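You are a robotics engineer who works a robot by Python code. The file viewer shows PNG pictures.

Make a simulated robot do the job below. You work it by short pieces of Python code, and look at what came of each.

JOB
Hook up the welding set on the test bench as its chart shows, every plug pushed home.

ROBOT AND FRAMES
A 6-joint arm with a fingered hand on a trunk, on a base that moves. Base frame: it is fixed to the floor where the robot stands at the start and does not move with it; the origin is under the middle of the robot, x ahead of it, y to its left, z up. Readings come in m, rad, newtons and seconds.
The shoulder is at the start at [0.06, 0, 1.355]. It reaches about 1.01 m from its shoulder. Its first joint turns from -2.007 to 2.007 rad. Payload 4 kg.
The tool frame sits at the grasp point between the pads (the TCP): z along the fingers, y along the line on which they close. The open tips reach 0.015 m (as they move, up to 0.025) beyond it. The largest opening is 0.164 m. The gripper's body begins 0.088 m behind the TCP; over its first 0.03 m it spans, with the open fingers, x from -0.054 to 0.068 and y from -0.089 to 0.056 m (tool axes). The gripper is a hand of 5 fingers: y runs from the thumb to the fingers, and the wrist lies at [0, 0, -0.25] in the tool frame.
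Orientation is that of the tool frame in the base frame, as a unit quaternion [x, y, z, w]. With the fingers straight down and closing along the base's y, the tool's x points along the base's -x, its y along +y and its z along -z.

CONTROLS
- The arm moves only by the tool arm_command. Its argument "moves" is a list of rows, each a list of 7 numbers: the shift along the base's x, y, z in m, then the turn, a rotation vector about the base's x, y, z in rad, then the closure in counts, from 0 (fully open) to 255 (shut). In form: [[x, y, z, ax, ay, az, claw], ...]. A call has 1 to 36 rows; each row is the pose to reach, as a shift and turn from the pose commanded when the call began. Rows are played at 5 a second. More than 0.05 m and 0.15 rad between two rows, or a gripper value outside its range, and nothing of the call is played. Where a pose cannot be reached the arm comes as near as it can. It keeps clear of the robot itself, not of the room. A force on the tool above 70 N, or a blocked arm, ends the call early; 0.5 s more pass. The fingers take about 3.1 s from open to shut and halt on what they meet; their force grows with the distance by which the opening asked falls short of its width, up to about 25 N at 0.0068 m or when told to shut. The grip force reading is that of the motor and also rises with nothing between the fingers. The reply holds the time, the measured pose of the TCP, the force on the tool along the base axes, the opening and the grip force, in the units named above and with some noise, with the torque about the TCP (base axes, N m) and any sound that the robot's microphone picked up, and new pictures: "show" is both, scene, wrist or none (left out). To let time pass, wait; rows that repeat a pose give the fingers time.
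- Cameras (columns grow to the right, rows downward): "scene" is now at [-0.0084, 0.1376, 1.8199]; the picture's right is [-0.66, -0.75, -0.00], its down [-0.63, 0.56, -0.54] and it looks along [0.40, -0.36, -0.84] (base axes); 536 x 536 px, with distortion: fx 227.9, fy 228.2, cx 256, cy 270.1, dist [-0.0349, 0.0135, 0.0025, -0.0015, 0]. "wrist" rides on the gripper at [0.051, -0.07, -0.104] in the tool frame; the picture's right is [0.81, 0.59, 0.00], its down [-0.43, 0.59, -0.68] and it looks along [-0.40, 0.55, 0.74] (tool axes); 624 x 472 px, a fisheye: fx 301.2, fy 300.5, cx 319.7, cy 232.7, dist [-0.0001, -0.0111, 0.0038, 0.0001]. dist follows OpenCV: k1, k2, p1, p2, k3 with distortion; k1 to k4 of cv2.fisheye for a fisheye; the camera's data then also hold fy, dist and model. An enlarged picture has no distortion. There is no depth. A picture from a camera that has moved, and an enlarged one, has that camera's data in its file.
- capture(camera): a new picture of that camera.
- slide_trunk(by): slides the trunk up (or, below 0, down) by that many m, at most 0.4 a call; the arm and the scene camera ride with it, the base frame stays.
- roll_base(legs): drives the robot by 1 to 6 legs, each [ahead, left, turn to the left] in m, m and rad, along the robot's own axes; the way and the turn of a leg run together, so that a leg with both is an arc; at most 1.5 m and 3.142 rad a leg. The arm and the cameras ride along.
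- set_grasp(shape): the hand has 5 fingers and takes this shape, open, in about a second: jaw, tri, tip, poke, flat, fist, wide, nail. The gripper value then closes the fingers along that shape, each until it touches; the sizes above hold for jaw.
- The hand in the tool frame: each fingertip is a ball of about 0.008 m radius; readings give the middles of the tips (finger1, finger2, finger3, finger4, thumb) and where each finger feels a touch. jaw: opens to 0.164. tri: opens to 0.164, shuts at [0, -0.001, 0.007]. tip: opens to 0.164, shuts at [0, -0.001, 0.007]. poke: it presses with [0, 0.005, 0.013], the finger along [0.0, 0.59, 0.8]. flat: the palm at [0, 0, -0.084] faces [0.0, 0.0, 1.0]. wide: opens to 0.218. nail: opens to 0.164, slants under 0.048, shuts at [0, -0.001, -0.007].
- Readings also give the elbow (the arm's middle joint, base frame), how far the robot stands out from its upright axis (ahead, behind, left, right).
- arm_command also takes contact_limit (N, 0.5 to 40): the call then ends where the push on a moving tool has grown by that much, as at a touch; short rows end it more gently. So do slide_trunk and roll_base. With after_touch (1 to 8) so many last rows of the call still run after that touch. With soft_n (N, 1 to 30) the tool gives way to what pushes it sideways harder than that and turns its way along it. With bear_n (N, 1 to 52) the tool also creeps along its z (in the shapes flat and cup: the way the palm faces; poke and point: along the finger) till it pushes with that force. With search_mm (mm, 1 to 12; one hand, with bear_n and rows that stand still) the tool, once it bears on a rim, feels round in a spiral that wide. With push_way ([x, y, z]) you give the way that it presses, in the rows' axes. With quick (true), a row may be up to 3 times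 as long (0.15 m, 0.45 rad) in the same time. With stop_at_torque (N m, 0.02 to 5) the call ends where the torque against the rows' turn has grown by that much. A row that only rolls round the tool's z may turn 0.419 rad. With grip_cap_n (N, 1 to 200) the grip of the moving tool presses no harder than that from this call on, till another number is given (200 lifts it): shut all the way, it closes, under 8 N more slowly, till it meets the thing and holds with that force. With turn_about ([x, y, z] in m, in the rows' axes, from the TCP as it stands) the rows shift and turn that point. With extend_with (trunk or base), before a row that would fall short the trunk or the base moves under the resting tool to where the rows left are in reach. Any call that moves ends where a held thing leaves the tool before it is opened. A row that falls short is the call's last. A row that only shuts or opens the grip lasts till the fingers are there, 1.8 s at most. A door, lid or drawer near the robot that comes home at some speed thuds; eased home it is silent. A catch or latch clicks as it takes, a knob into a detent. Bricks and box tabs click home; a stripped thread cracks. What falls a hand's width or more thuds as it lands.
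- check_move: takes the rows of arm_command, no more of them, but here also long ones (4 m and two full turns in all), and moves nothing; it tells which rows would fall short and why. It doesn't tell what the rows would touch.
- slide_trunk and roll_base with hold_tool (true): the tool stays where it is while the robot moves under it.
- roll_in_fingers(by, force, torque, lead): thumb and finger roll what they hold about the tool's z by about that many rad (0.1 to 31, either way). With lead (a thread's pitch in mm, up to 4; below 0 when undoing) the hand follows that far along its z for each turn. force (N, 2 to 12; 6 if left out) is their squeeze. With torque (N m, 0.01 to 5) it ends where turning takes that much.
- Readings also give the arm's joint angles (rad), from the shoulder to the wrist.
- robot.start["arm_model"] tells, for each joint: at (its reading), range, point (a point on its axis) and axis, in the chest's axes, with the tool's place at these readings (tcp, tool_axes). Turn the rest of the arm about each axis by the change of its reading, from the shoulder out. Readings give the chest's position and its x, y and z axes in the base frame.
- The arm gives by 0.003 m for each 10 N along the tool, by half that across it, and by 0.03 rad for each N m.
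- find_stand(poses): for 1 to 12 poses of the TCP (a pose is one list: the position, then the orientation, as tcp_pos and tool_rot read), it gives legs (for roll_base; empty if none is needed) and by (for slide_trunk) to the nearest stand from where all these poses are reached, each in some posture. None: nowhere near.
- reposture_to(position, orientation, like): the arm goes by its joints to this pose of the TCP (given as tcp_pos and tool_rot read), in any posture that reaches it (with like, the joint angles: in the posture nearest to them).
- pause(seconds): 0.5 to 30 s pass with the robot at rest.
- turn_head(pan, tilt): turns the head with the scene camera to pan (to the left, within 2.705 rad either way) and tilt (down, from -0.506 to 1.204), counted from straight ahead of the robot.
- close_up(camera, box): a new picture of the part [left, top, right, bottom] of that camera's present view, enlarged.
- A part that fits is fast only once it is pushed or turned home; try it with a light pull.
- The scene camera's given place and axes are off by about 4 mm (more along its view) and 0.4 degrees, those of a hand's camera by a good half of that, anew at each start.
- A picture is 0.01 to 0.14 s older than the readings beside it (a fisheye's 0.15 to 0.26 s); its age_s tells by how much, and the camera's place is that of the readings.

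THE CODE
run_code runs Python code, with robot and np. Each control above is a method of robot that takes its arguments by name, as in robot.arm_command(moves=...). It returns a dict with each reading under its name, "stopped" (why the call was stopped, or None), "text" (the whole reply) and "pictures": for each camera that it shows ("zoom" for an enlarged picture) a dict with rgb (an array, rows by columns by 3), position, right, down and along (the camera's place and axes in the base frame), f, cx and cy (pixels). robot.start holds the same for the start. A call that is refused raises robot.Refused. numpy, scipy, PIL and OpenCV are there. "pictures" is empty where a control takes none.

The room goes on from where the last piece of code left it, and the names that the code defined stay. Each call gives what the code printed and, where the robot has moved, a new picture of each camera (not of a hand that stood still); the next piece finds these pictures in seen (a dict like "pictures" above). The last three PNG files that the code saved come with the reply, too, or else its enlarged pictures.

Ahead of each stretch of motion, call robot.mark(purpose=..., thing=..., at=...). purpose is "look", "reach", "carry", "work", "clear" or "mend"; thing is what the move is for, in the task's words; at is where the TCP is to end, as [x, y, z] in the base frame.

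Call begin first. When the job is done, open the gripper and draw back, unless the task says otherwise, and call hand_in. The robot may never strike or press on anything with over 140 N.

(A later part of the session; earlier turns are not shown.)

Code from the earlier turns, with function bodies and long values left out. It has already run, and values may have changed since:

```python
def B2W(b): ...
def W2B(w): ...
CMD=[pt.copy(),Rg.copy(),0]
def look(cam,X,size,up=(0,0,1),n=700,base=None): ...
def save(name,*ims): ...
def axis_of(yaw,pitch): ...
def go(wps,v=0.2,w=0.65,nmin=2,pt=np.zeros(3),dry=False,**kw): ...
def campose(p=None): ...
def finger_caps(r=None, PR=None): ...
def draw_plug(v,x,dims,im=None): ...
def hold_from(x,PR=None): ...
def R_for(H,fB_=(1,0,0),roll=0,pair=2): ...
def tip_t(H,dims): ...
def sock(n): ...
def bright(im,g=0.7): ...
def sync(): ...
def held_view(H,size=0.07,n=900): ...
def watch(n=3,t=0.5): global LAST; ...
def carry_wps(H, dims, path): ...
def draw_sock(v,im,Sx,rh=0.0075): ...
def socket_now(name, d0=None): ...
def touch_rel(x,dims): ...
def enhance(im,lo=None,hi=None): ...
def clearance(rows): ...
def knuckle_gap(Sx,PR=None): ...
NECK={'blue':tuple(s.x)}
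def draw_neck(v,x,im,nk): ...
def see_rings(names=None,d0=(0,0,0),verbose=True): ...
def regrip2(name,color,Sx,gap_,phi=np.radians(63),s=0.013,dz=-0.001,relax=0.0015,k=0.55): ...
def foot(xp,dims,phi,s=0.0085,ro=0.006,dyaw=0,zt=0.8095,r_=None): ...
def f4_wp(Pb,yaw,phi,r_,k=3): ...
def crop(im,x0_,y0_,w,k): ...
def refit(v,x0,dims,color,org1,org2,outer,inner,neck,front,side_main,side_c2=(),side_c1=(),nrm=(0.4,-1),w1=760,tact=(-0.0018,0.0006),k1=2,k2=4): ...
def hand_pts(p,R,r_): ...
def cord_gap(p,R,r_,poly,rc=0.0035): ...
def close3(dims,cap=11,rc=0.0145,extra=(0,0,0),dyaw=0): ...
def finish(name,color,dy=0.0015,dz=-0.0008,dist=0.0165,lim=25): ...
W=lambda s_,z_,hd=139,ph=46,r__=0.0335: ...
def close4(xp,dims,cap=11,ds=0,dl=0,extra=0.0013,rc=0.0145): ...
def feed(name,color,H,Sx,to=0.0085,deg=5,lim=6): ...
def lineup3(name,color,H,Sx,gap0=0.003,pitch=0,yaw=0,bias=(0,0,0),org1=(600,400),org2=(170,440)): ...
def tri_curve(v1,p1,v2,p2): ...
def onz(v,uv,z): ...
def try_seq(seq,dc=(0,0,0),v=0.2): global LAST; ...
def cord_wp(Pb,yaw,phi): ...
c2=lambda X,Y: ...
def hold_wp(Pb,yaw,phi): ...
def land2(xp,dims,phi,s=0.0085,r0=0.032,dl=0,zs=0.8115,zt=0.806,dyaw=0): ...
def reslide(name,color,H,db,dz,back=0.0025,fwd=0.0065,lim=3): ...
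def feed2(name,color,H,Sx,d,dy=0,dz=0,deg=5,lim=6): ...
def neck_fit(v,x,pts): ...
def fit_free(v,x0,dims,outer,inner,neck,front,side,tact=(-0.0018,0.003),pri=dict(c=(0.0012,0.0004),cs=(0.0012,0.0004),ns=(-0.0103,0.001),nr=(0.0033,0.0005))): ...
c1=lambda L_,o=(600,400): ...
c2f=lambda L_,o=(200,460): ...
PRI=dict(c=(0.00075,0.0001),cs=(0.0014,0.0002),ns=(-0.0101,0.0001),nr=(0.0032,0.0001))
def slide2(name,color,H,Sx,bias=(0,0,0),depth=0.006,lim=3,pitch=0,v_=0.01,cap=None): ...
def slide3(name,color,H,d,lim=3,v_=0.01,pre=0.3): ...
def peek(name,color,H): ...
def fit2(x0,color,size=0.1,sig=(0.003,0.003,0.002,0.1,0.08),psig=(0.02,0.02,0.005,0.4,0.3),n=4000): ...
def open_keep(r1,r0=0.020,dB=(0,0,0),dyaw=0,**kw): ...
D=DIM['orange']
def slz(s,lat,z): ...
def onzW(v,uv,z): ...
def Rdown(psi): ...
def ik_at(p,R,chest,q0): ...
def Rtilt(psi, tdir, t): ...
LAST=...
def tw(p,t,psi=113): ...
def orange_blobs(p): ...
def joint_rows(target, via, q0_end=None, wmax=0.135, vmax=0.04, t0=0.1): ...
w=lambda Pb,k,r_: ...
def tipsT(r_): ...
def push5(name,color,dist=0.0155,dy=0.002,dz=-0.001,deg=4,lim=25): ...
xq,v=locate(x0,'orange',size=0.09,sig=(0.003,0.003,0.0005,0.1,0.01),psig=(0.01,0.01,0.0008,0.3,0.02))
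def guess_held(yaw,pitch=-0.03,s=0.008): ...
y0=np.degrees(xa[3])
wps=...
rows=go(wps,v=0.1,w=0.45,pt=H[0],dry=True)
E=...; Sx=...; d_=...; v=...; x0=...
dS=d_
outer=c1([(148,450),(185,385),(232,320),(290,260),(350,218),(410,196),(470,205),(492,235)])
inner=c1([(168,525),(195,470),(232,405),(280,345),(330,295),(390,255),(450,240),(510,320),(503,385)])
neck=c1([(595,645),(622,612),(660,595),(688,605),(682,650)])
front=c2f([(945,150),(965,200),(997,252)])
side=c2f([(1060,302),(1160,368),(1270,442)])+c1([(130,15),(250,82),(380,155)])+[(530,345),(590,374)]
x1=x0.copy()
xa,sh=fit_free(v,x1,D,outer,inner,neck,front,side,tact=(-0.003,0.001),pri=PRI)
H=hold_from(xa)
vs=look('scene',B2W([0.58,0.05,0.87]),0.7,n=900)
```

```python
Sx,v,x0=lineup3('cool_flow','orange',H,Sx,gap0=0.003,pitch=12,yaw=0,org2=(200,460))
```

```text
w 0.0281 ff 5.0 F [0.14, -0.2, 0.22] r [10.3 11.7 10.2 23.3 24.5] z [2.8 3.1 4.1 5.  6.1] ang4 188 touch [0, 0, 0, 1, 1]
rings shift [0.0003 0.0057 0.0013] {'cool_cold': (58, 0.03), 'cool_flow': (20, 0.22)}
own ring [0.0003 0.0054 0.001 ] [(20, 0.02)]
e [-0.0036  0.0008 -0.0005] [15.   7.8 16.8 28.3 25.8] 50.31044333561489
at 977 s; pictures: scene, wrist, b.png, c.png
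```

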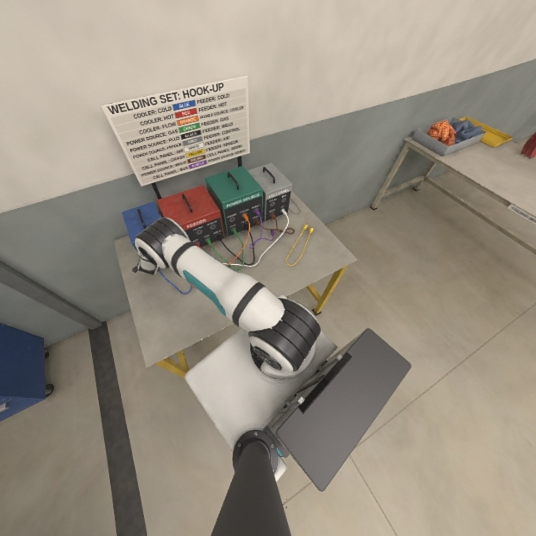

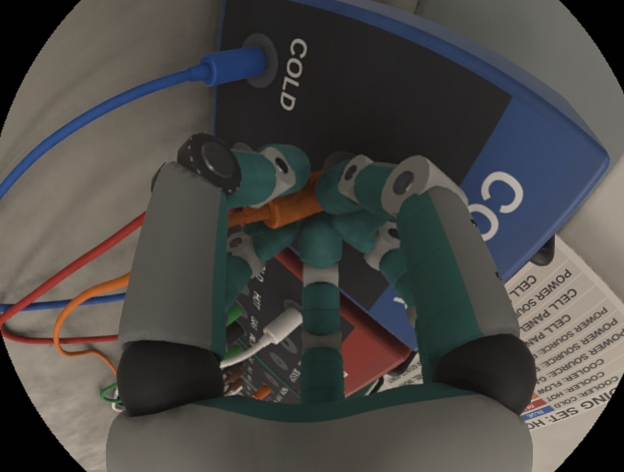

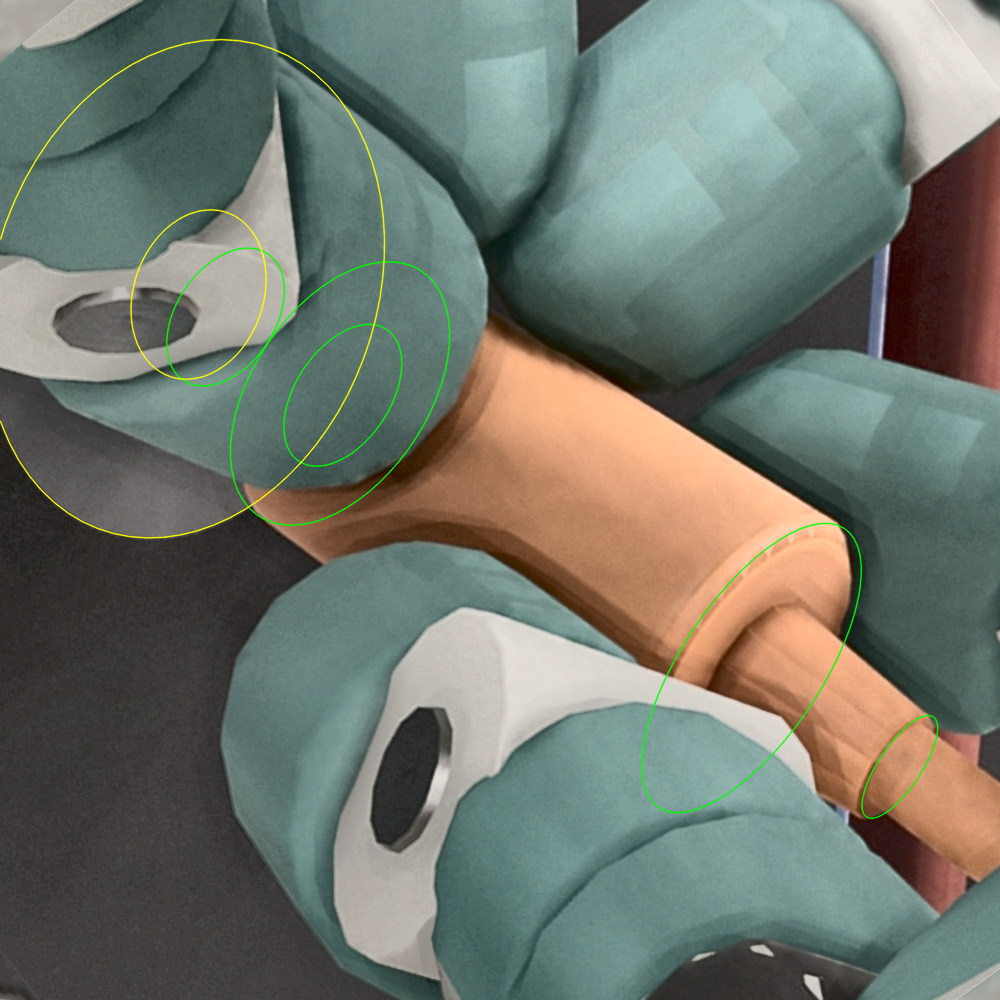

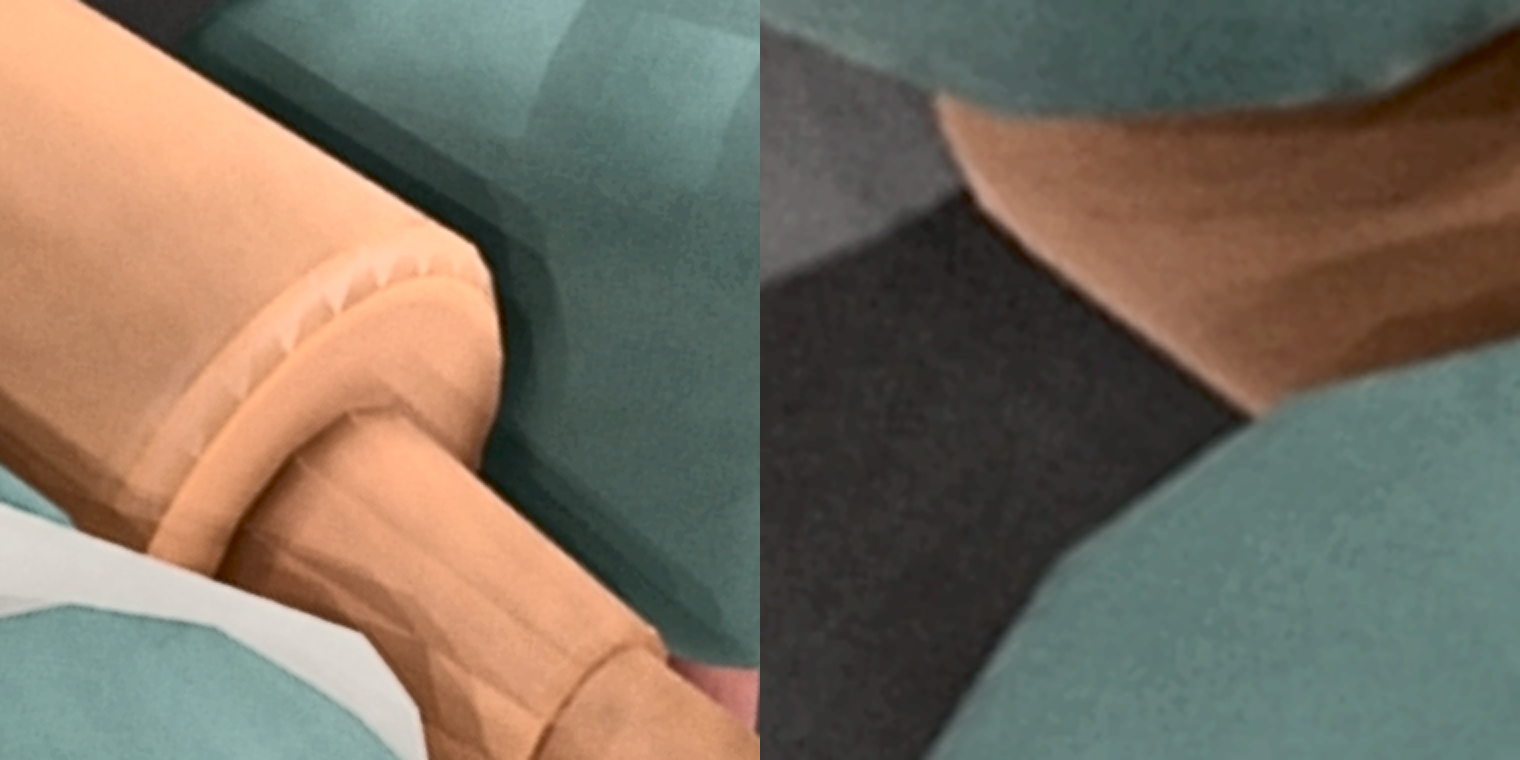

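```python
Sx,v,x0=slide3('cool_flow','orange',H,[0.0085,-0.0004,0.0011],lim=2.5)
```

```text
STOPPED stopped in row 6: the force on the tool changed by as much as was asked; the commanded pose now lies on the row's line, as far along as the tool got
F [-1.7553  0.5375 -0.7   ]
w 0.0264 ff 10.4 F [-2.29, 0.31, -0.22] r [ 9.4 10.1  8.3 21.1 22.3] z [3.5 3.1 2.6 5.4 6.3] ang4 186 touch [1, 0, 1, 1, 1]
rings shift [0.0009 0.0046 0.0027] {'cool_cold': (58, 0.03), 'cool_flow': (23, 0.24)}
own ring [0.0007 0.0043 0.0024] [(23, 0.03)]
tip-S if unmoved in hand [ 0.0018 -0.0001  0.0018] finger gaps [10.   3.2 12.8 21.2 19.4] phi 50.4
at 979 s; pictures: scene, wrist, a.png, b.png
```

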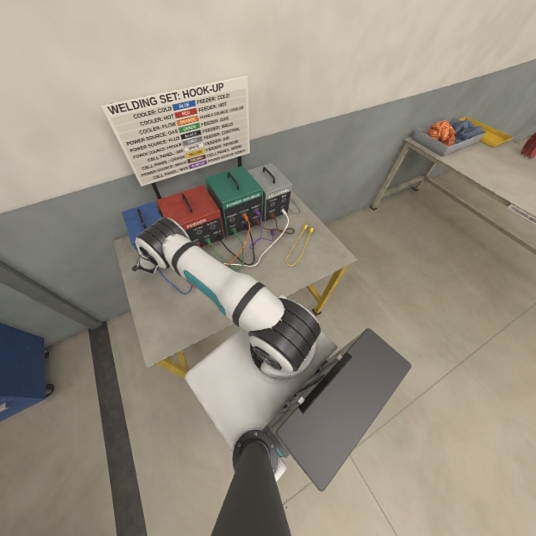

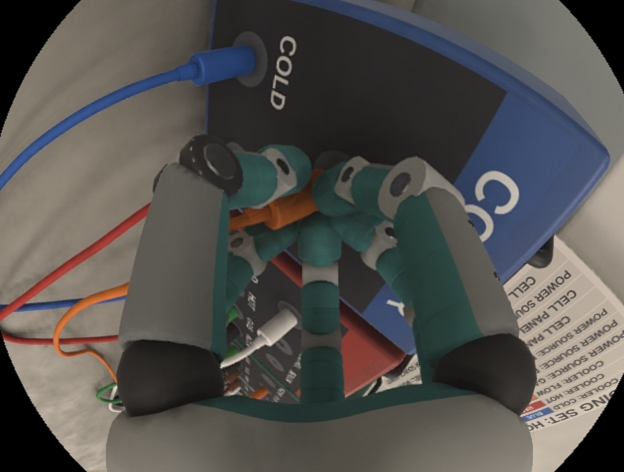

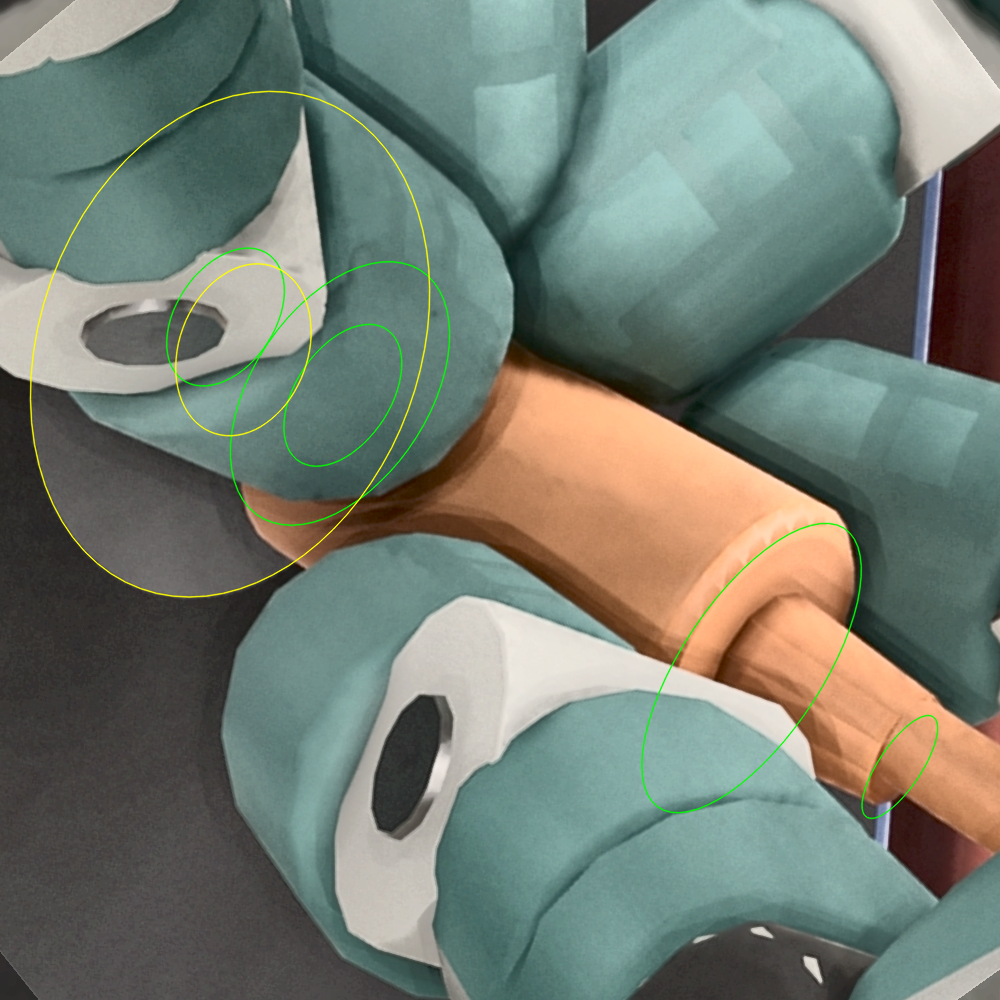

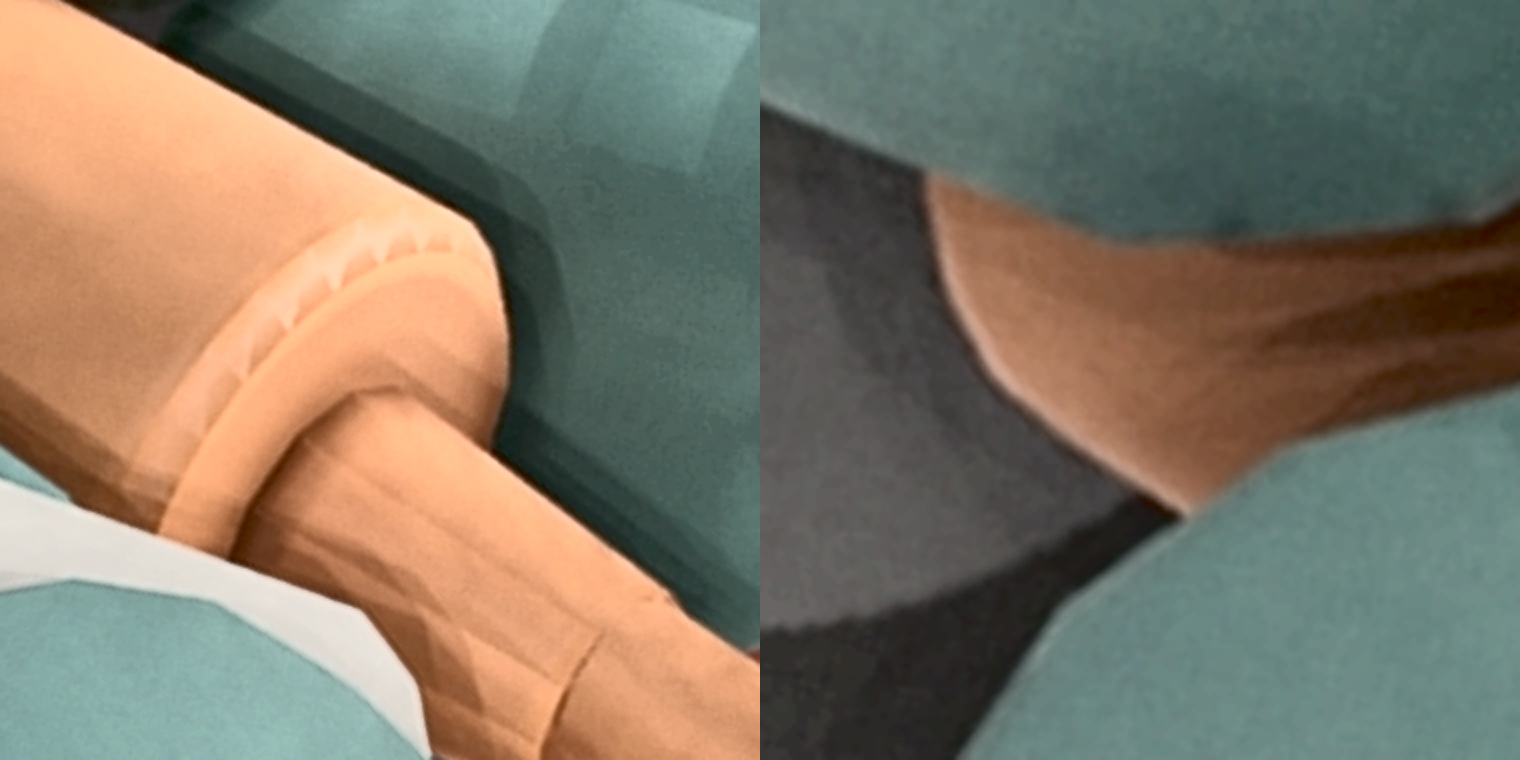

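```python
outer=c1([(125,470),(160,405),(210,340),(268,282),(330,232),(400,205),(465,218),(488,248)])
inner=c1([(160,525),(183,472),(218,412),(265,352),(320,303),(380,268),(440,257),(510,340),(500,410)])
neck=c1([(540,750),(555,705),(580,665),(603,632),(640,605),(675,602)])
front=c2f([(925,190),(937,270),(965,335),(1000,388)],(200,440))
side=c2f([(1060,437),(1120,475),(1180,513)],(200,440))+c1([(100,18),(230,90),(360,158)])+[(560,367),(600,389)]
xa,sh=fit_free(v,x0,D,outer,inner,neck,front,side,tact=(-0.003,0.001),pri=PRI);H=hold_from(xa);touch_rel(xa,D);print('rear-S',xa[:3]-Sx)
```

```text
rms 0.81 sd [0.0004 0.0005 0.0003 0.0104 0.008  0.0001 0.0002 0.0001 0.0001] shape [ 0.87  1.09 -9.98  3.18]
plug [0.6744 0.2755 0.9305] [0.0045 8.6974] tips s [23.8 29.1 21.2 10.8 12. ] radial [12.7 18.9 17.3 18.2 10.6] phi_eff 42
tip-S [ 0.0016  0.0004 -0.0001]
tips (s,l,u) [[23.8, 5.6, 11.4], [29.1, -5.1, 18.2], [21.2, -11.8, 12.7], [10.8, -18.2, 0.4], [12.0, 10.0, -3.6]]
touch (s,l,u) [[26.0, 2.7, 8.0], None, [23.9, -10.3, 7.3], [10.8, -12.7, -0.4], [11.2, 5.4, -2.9]]
rear-S [-0.0433  0.0004 -0.0069]
at 979 s; pictures: none, as the robot has not moved
```

```python
Sx,g_=feed2('cool_flow','orange',H,Sx,0.005,dy=0.0,dz=0.004,deg=7,lim=6);print(g_)
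```

```text
w 0.0271 ff 11.7 F [-3.45, 1.15, -1.0] r [ 7.6  7.9  8.8 20.4 22.4] z [2.  2.3 2.6 3.5 5. ] ang4 183 touch [0, 0, 0, 1, 1]
rings shift [-0.0009  0.0049  0.003 ] {'cool_cold': (57, 0.03), 'cool_flow': (19, 0.23)}
own ring [-0.001   0.0047  0.0027] [(20, 0.02)]
gaps [ 9.5  5.  10.7 17.7 15.3] phi 57.219746192447865 rear-S [-0.0386  0.0001 -0.0054]
0.0045630859437270355
at 982 s; pictures: scene, wrist, b.png
```

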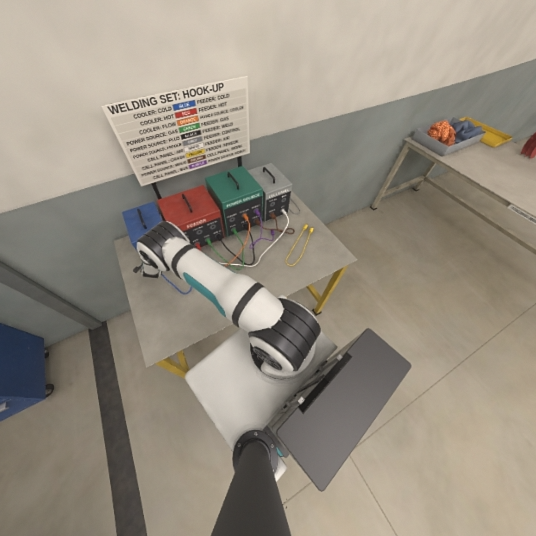

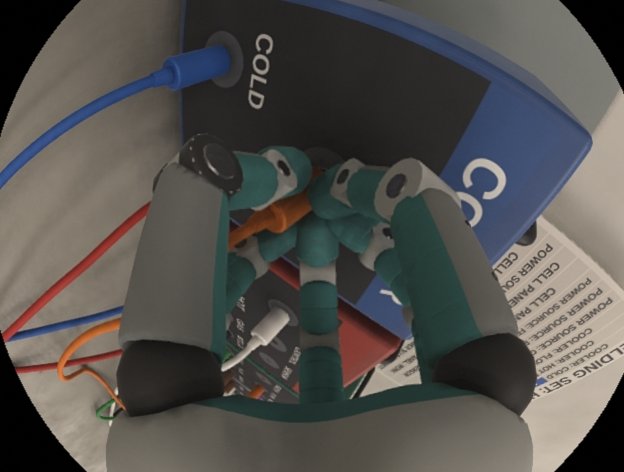

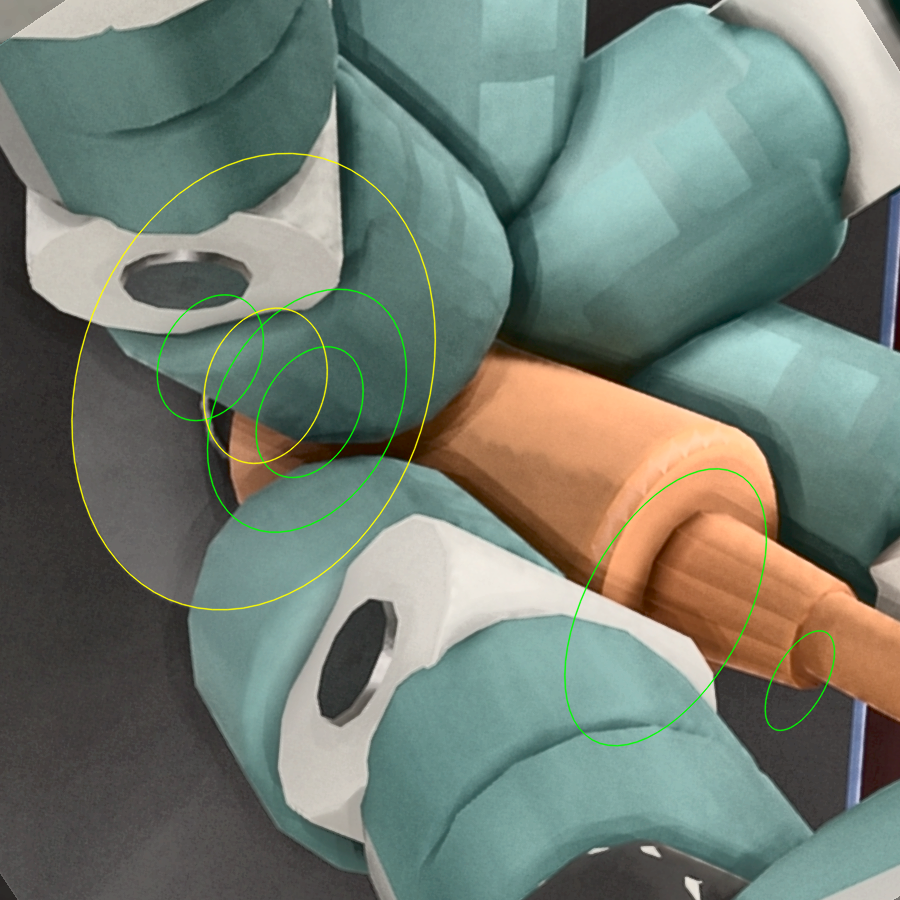

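```python
regrip2('cool_flow','orange',Sx,0.007,phi=np.radians(66),relax=0.003,dz=-0.0015);print(knuckle_gap(Sx))
```

```text
w 0.0158 ff 25.1 F [-0.31, 2.19, 2.78] r [ 6.8  9.8 16.1 26.7 12.1] z [7.3 6.5 5.  5.2 4.7] ang4 197 touch [1, 0, 1, 1, 1]
tips (s,l,u) [[17.9, 7.5, 2.9], [20.9, -0.7, 11.4], [17.9, -14.3, 8.3], [6.9, -15.3, -16.3], [11.2, 8.2, -5.3]]
touch (s,l,u) [[17.1, 4.0, 1.9], None, [20.1, -13.4, 3.1], [7.6, -12.2, -13.5], [12.5, 2.9, -3.3]]
[11.7  8.8 11.7 22.3 18.2]
at 985 s; pictures: scene, wrist, a.png
```

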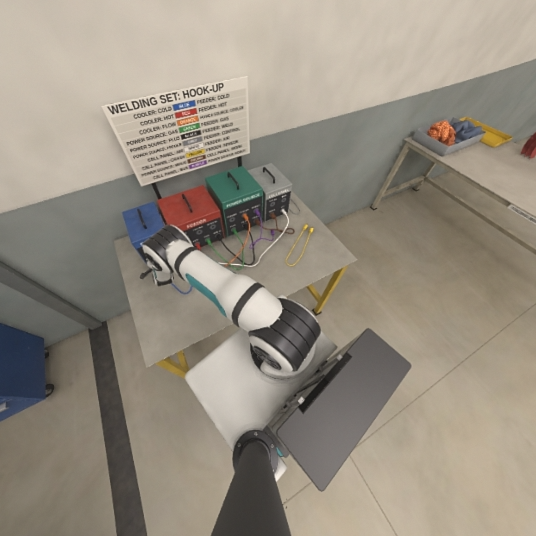

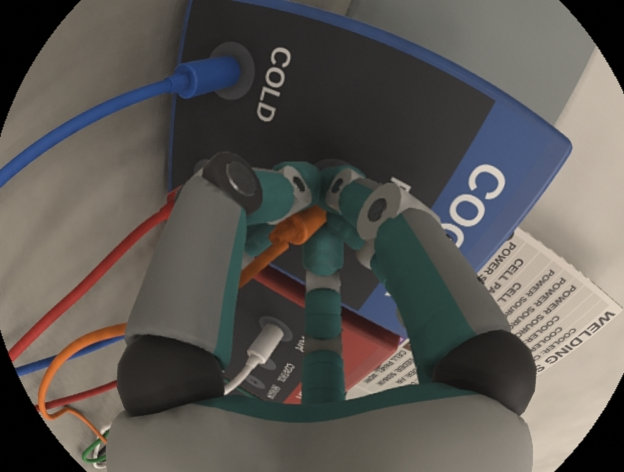

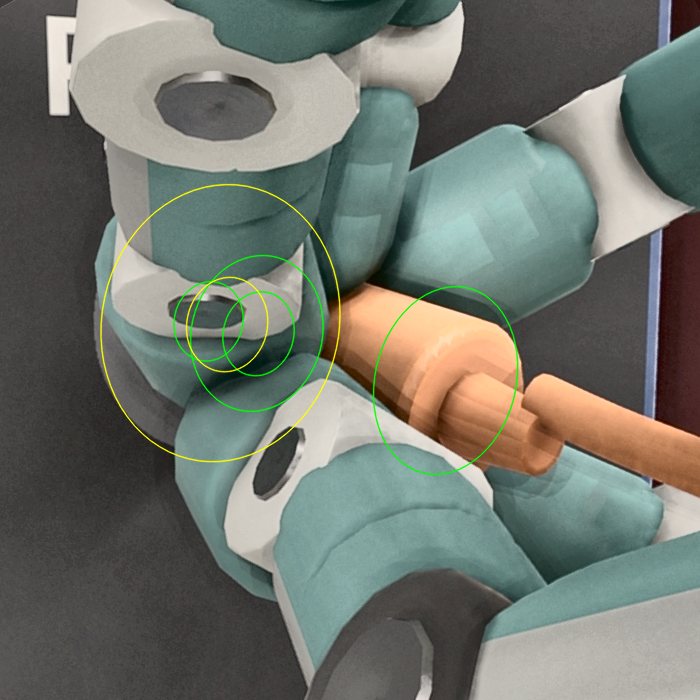

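```python
watch(2)
Sx=socket_now('cool_flow')
x0=np.r_[Sx+[-0.041,-0.005,-0.005],0.12,0.12];touch_rel(x0,D)
v=look('wrist',B2W(Sx+[-0.028,-0.003,-0.003]),0.06,n=1000);v['tool']=campose();v['caps']=finger_caps();E=enhance(v['rgb'])
save('a.png',draw_sock(v,draw_neck(v,x0,draw_plug(v,x0,D,E),NECK['orange']),Sx,0.0058));save('b.png',E)
```

```text
w 0.0162 ff 24.7 F [-0.25, 2.03, 5.58] r [ 6.4  9.8 16.  25.5 12.8] z [6.5 6.5 5.9 5.9 3.8] ang4 197 touch [1, 1, 1, 1, 1]
w 0.0162 ff 24.8 F [0.03, 1.9, 5.41] r [ 6.4  9.8 16.  25.5 12.8] z [6.5 6.5 5.9 5.9 3.8] ang4 197 touch [1, 1, 1, 1, 1]
rings shift [-0.002   0.0049  0.0014] {'cool_cold': (57, 0.03), 'cool_flow': (26, 0.33)}
own ring [-0.0021  0.0045  0.001 ] [(22, 0.02)]
tips (s,l,u) [[19.1, 9.3, 6.4], [22.4, 1.2, 13.8], [17.9, -12.2, 10.1], [5.2, -11.1, -11.8], [11.1, 11.5, -2.3]]
touch (s,l,u) [[17.5, 5.7, 6.3], [24.5, 0.1, 9.1], [19.4, -10.0, 5.7], [5.1, -8.5, -8.7], [13.1, 6.7, -0.7]]
at 986 s; pictures: scene, wrist, a.png, b.png
```

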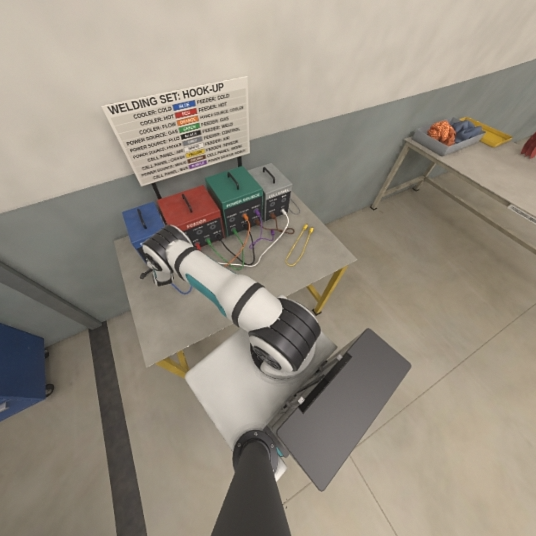

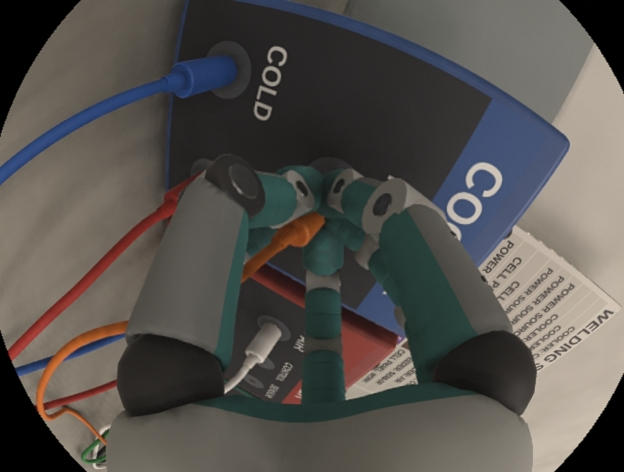

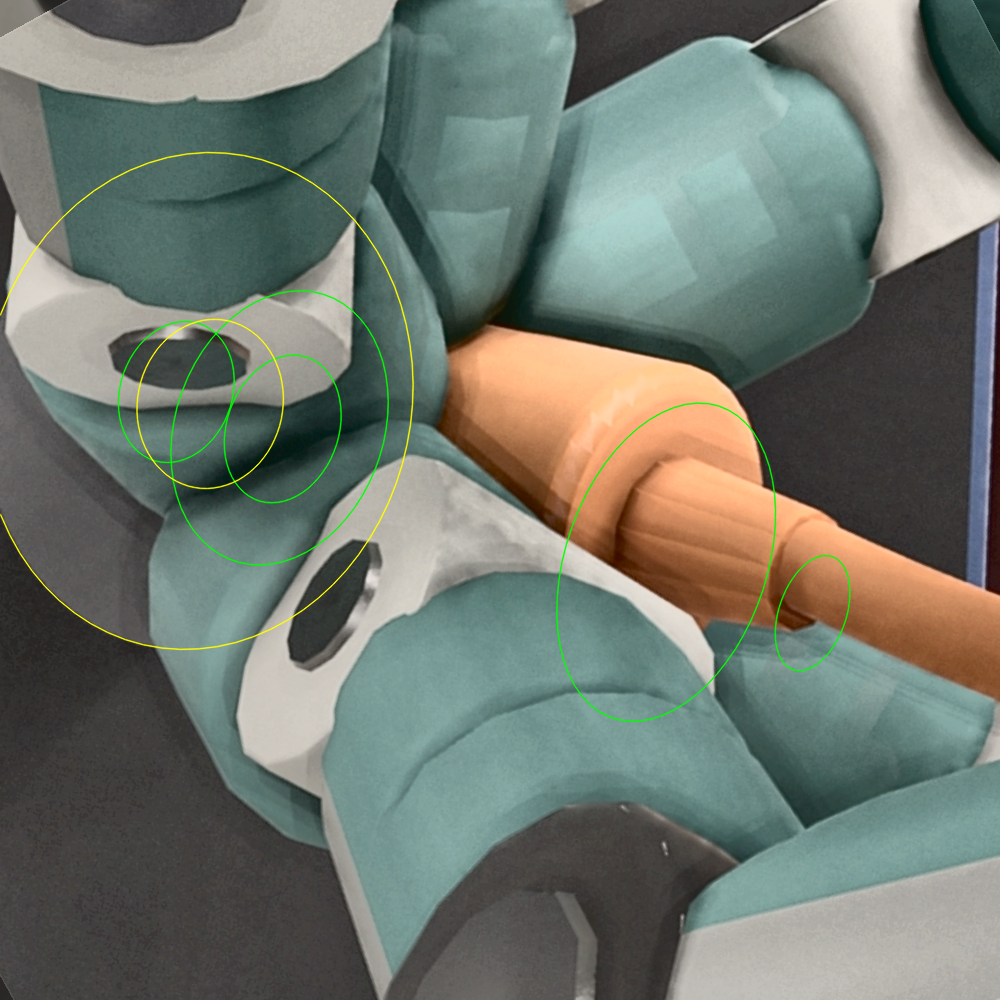

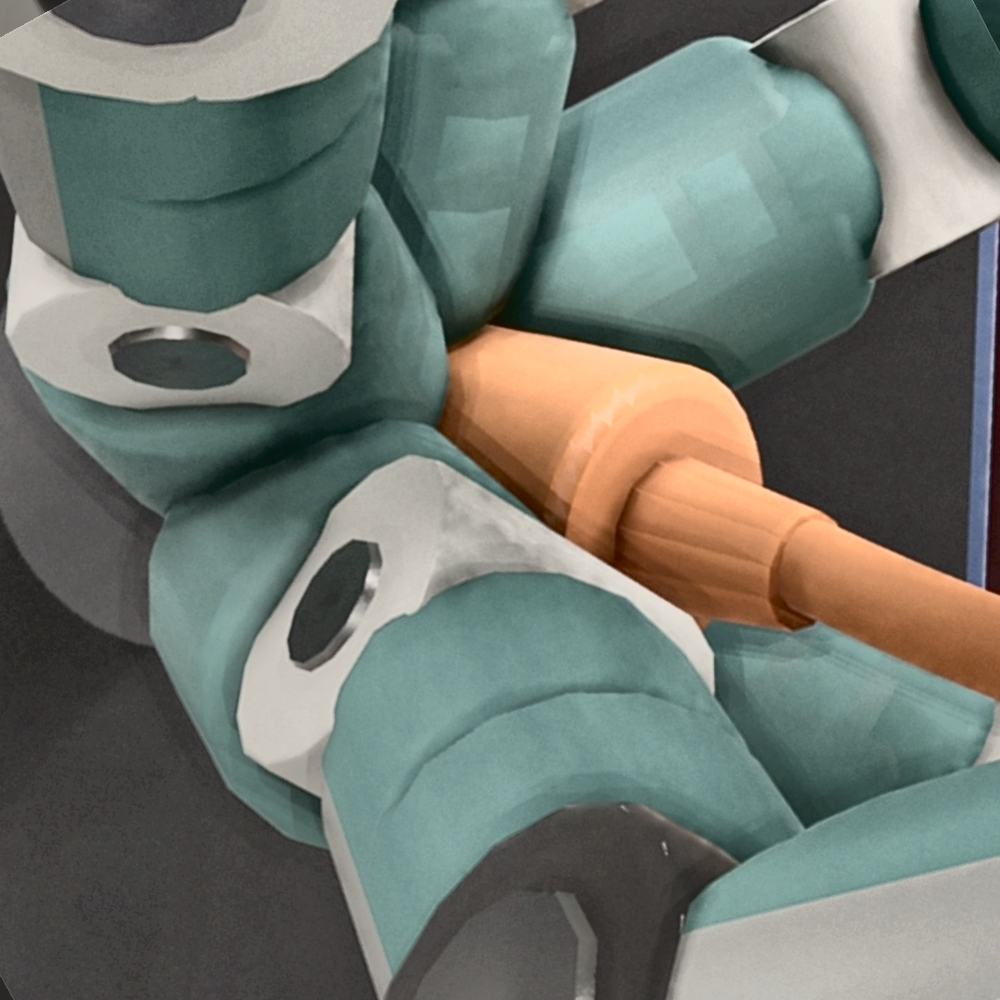

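```python
outer=[(548,505),(556,465),(575,425),(605,392),(640,370),(705,370),(735,395)]
inner=[(566,525),(572,490),(590,455),(615,422),(650,400),(690,394),(762,470),(755,435)]
neck=[(775,605),(770,580),(778,550),(795,527),(820,516),(836,522),(800,629)]
side=[(500,327),(560,338),(620,351),(670,361)]
x1=np.r_[Sx+[-0.041,-0.003,-0.003],0.06,0.06]
xa,sh=fit_free(v,x1,D,outer,inner,neck,[],side,tact=(-0.003,0.02),pri=PRI);touch_rel(xa,D);print('rear-S',xa[:3]-Sx)
save('a.png',draw_sock(v,draw_neck(v,xa,draw_plug(v,xa,D,E),NECK['orange']),Sx,0.0058))
```

```text
rms 0.97 sd [0.0011 0.001  0.0002 0.0173 0.0091 0.0002 0.0002 0.0001 0.0001] shape [  0.91   1.24 -10.11   3.11]
plug [0.6734 0.2711 0.933 ] [5.2503 4.0543] tips s [18.8 22.  18.1  6.5 11.2] radial [10.5 12.9 15.4 17.8 11.6] phi_eff 62
tip-S [ 0.0036 -0.0001  0.0002]
tips (s,l,u) [[18.8, 9.1, 5.3], [22.0, 1.0, 12.8], [18.1, -12.5, 9.0], [6.5, -11.6, -13.5], [11.2, 11.0, -3.7]]
touch (s,l,u) [[17.4, 5.4, 5.1], [24.4, -0.0, 8.3], [19.8, -10.2, 4.6], [6.1, -9.1, -10.5], [13.3, 6.3, -2.0]]
rear-S [-0.0416 -0.0043 -0.003 ]
at 986 s; pictures: a.png
```

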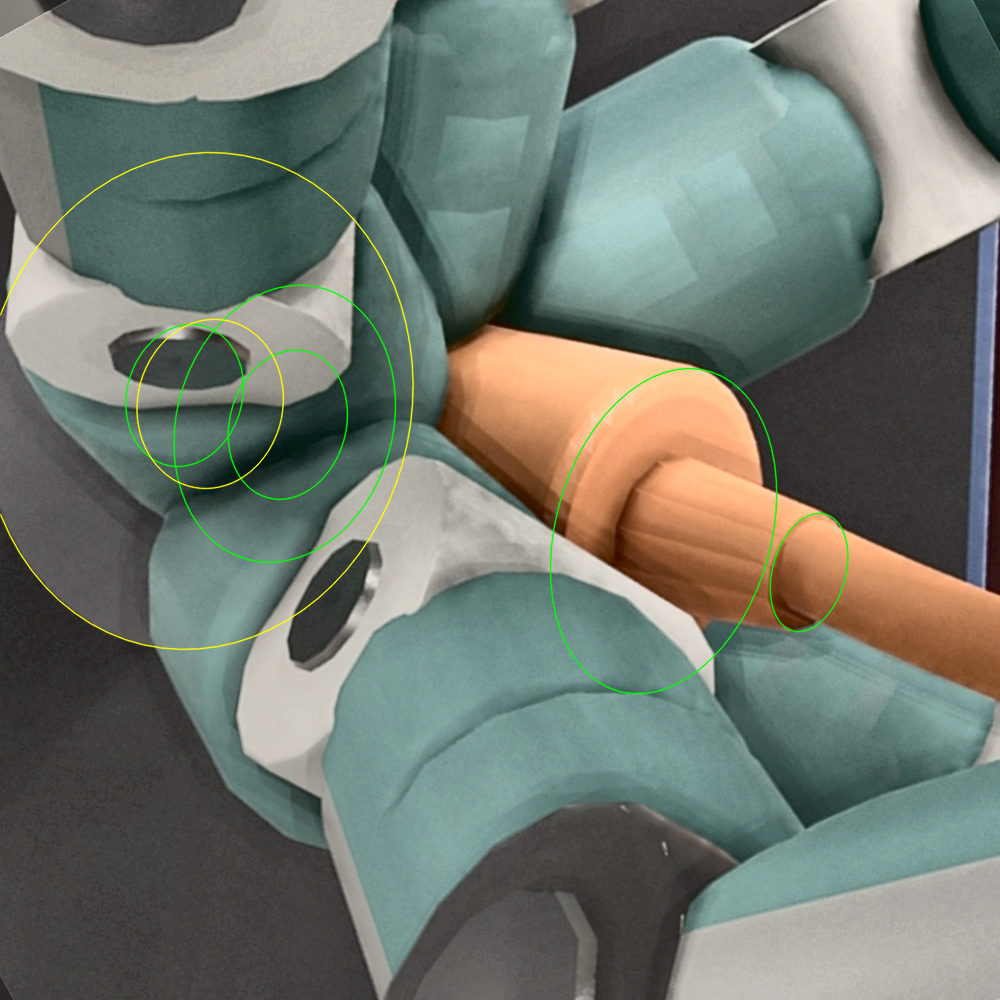

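```python
ok=push5('cool_flow','orange',dist=0.0155,dy=0.0035,dz=0.003,deg=1,lim=24);watch(1)
Sx=socket_now('cool_flow');xs=np.r_[Sx+[-D[1],0,0],0,0];touch_rel(xs,D);print(knuckle_gap(Sx))
v=look('wrist',B2W(Sx+[-0.02,0,0]),0.065,n=800);save('a.png',draw_sock(v,draw_neck(v,xs,draw_plug(v,xs,D,enhance(v['rgb'])),NECK['orange']),Sx,0.0058))
```

```text
push F [-17.8315   0.0937   6.3   ] advanced [0.0048 0.0025 0.003 ] NO SNAP
w 0.0165 ff 24.8 F [-18.81, 3.5, 7.39] r [ 4.8  7.8 16.5 27.5 12.8] z [5.3 5.6 4.9 6.4 3.8] ang4 200 touch [1, 0, 1, 1, 1]
rings shift [-0.0017  0.0054  0.0023] {'cool_cold': (57, 0.02), 'cool_flow': (17, 0.22)}
own ring [-0.0018  0.0051  0.002 ] [(18, 0.02)]
tips (s,l,u) [[13.4, 6.6, 6.0], [16.1, -1.0, 11.6], [14.3, -14.0, 9.3], [5.0, -13.6, -16.2], [7.5, 9.5, -3.8]]
touch (s,l,u) [[13.8, 4.5, 4.4], None, [16.6, -11.7, 3.7], [3.5, -10.8, -12.0], [10.0, 5.1, -1.9]]
[ 9.1  6.4  8.2 17.5 15. ]
at 988 s; pictures: scene, wrist, a.png
```

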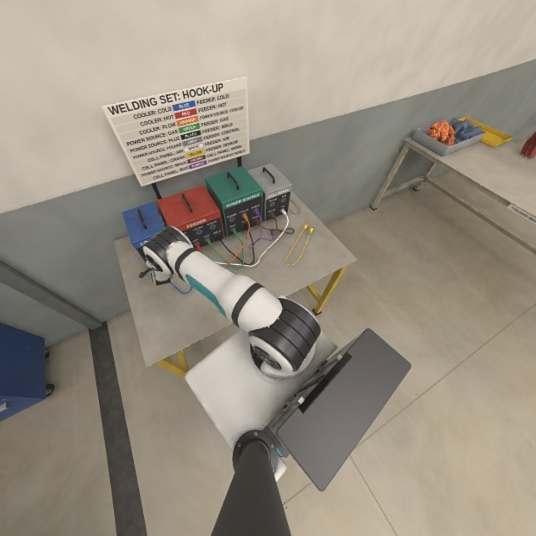

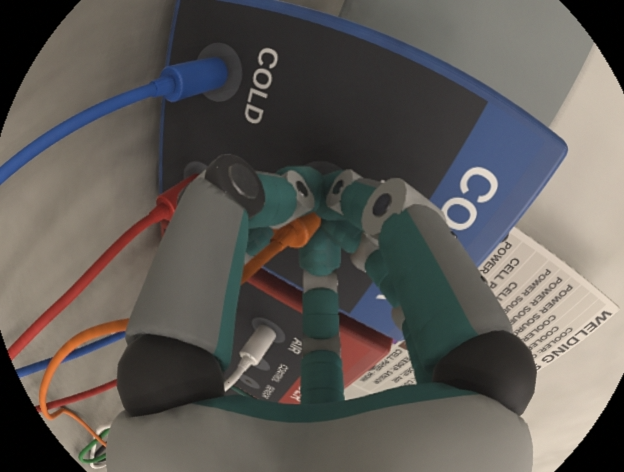

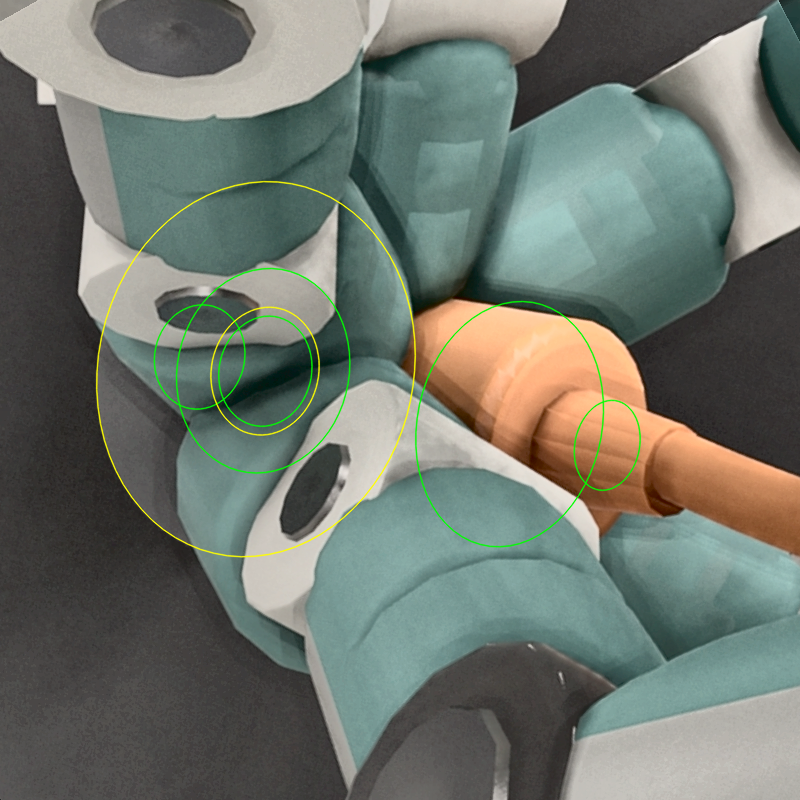

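```python
print('cmd-meas',W2B(CMD[0]-campose()[0]))
go([(CMD[0]+B2W([-0.005,0.0015,0.0035]),CMD[1],CMD[2])],v=0.015,quiet=True);watch(2);print(W2B(LAST['mean force']),W2B(LAST['wrist_torque']))
Sx=socket_now('cool_flow');xs=np.r_[Sx+[-D[1]-0.007,0,0],0,0];touch_rel(xs,D)
v=look('wrist',B2W(Sx+[-0.028,-0.003,-0.003]),0.06,n=1000);v['tool']=campose();v['caps']=finger_caps();E=enhance(v['rgb'])
save('a.png',draw_sock(v,draw_neck(v,xs,draw_plug(v,xs,D,E),NECK['orange']),Sx,0.0058))
```

```text
cmd-meas [ 0.0105  0.001  -0.0002]
w 0.0165 ff 25.1 F [-7.61, -0.8, 1.25] r [ 5.3  7.8 16.5 27.5 11.1] z [4.4 5.6 4.9 6.4 3.7] ang4 200 touch [0, 0, 1, 1, 1]
w 0.0165 ff 25.3 F [-7.13, -1.8, 0.76] r [ 5.3  7.8 16.5 27.5 11.1] z [4.4 5.6 4.9 6.4 3.7] ang4 200 touch [0, 0, 1, 1, 1]
[-6.581  -3.2813  0.76  ] [-0.0183  0.0369 -0.14  ]
rings shift [-0.0009  0.0058  0.0016] {'cool_cold': (57, 0.03), 'cool_flow': (19, 0.16)}
own ring [-0.001   0.0056  0.0014] [(16, 0.02)]
tips (s,l,u) [[19.0, 7.5, 5.6], [23.1, -0.8, 12.0], [21.3, -13.7, 9.7], [11.9, -13.2, -15.8], [14.9, 8.6, -2.3]]
touch (s,l,u) [None, None, [23.6, -11.3, 4.1], [11.0, -9.5, -11.4], [16.5, 4.8, -1.4]]
at 990 s; pictures: scene, wrist, a.png
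```

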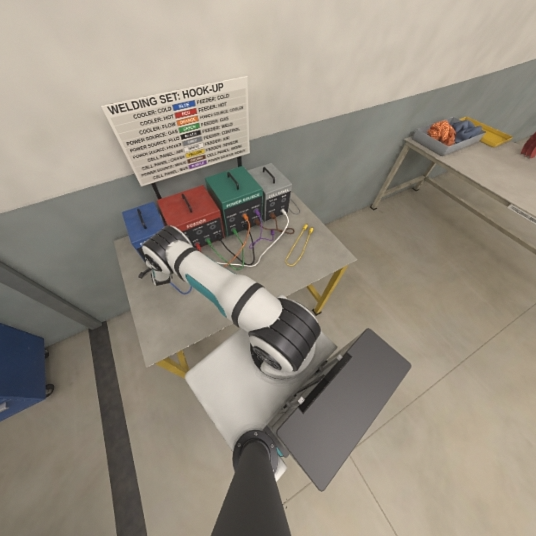

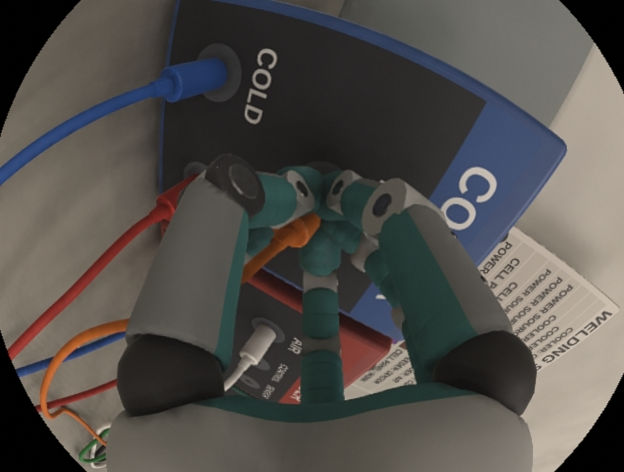

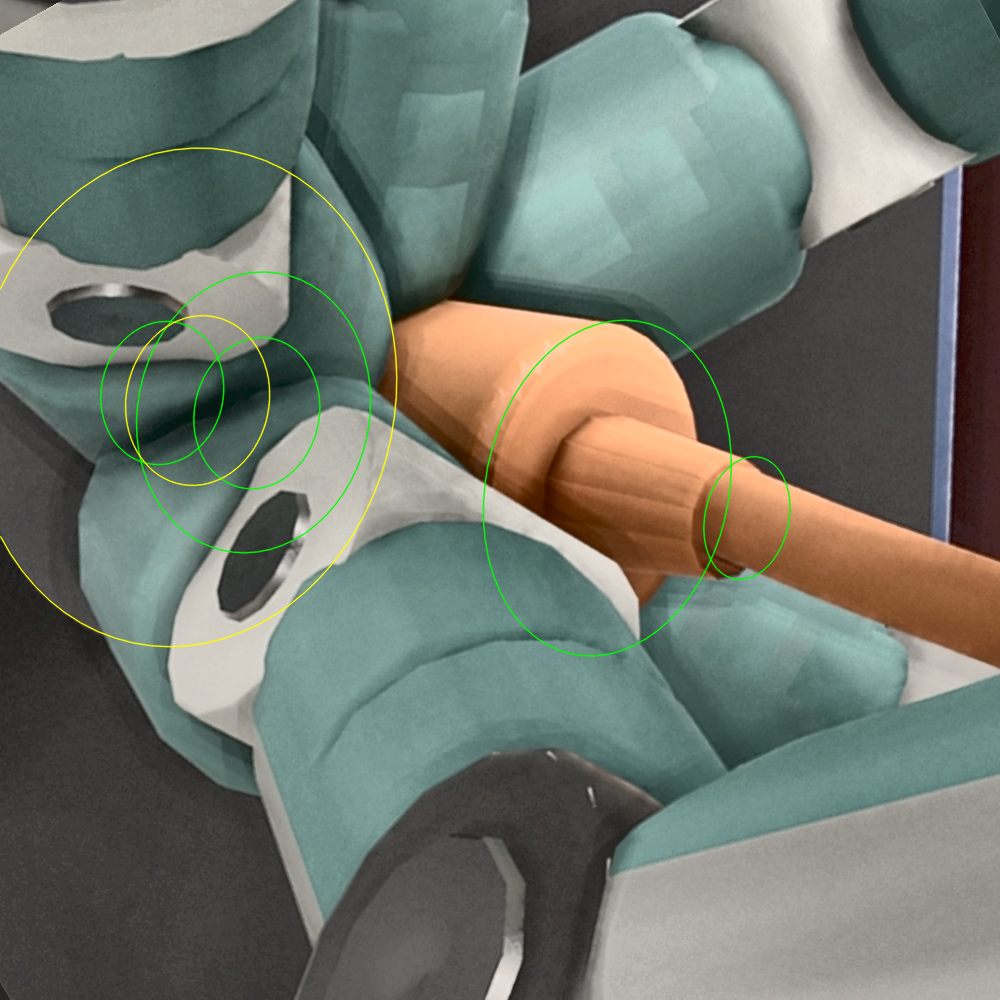

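```python
outer=[(485,455),(492,415),(510,378),(540,345),(575,325),(630,324),(662,345)]
inner=[(505,470),(510,435),(527,398),(553,368),(588,350),(628,350),(693,420),(683,385),(657,592)]
neck=[(700,555),(694,525),(702,495),(720,473),(745,463),(725,578)]
side=[(460,302),(510,308),(560,315),(610,322)]
x1=np.r_[Sx+[-0.041,-0.002,-0.0],0.04,0.0]
xa,sh=fit_free(v,x1,D,outer,inner,neck,[],side,tact=(-0.003,0.02),pri=PRI);touch_rel(xa,D);print('rear-S',xa[:3]-Sx)
save('a.png',draw_sock(v,draw_neck(v,xa,draw_plug(v,xa,D,E),NECK['orange']),Sx,0.0058))
def wrench(n=4):
    F=[];Tq=[]
    for i in range(n):
        r=robot.capture(camera='wrist');F.append(r['wrist_force']) if 'wrist_force' in r else None;Tq.append(r['wrist_torque']) if 'wrist_torque' in r else None
    return (W2B(np.mean(F,0)),W2B(np.mean(Tq,0))) if F else list(r.keys())
print(wrench(),W2B(campose()[0])-Sx)
```

```text
rms 1.01 sd [0.0012 0.0011 0.0003 0.0159 0.0089 0.0001 0.0003 0.0001 0.0001] shape [  0.96   1.15 -10.07   3.18]
plug [0.6789 0.2735 0.9354] [2.236  1.3881] tips s [15.7 19.6 17.2  7.2 11.4] radial [11.6 12.5 15.3 18.4 11.2] phi_eff 65
tip-S [ 0.0083 -0.0011  0.0002]
tips (s,l,u) [[15.7, 9.8, 6.2], [19.6, 1.4, 12.4], [17.2, -11.4, 10.2], [7.2, -10.7, -15.1], [11.4, 11.1, -1.6]]
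touch (s,l,u) [None, None, [19.5, -9.1, 4.6], [6.6, -6.9, -10.6], [12.9, 7.2, -0.8]]
rear-S [-0.0371 -0.0029 -0.0009]
['stopped', 'text', 'taken', 'pictures'] [-0.0259  0.0023  0.0076]
at 990 s; pictures: a.png
```

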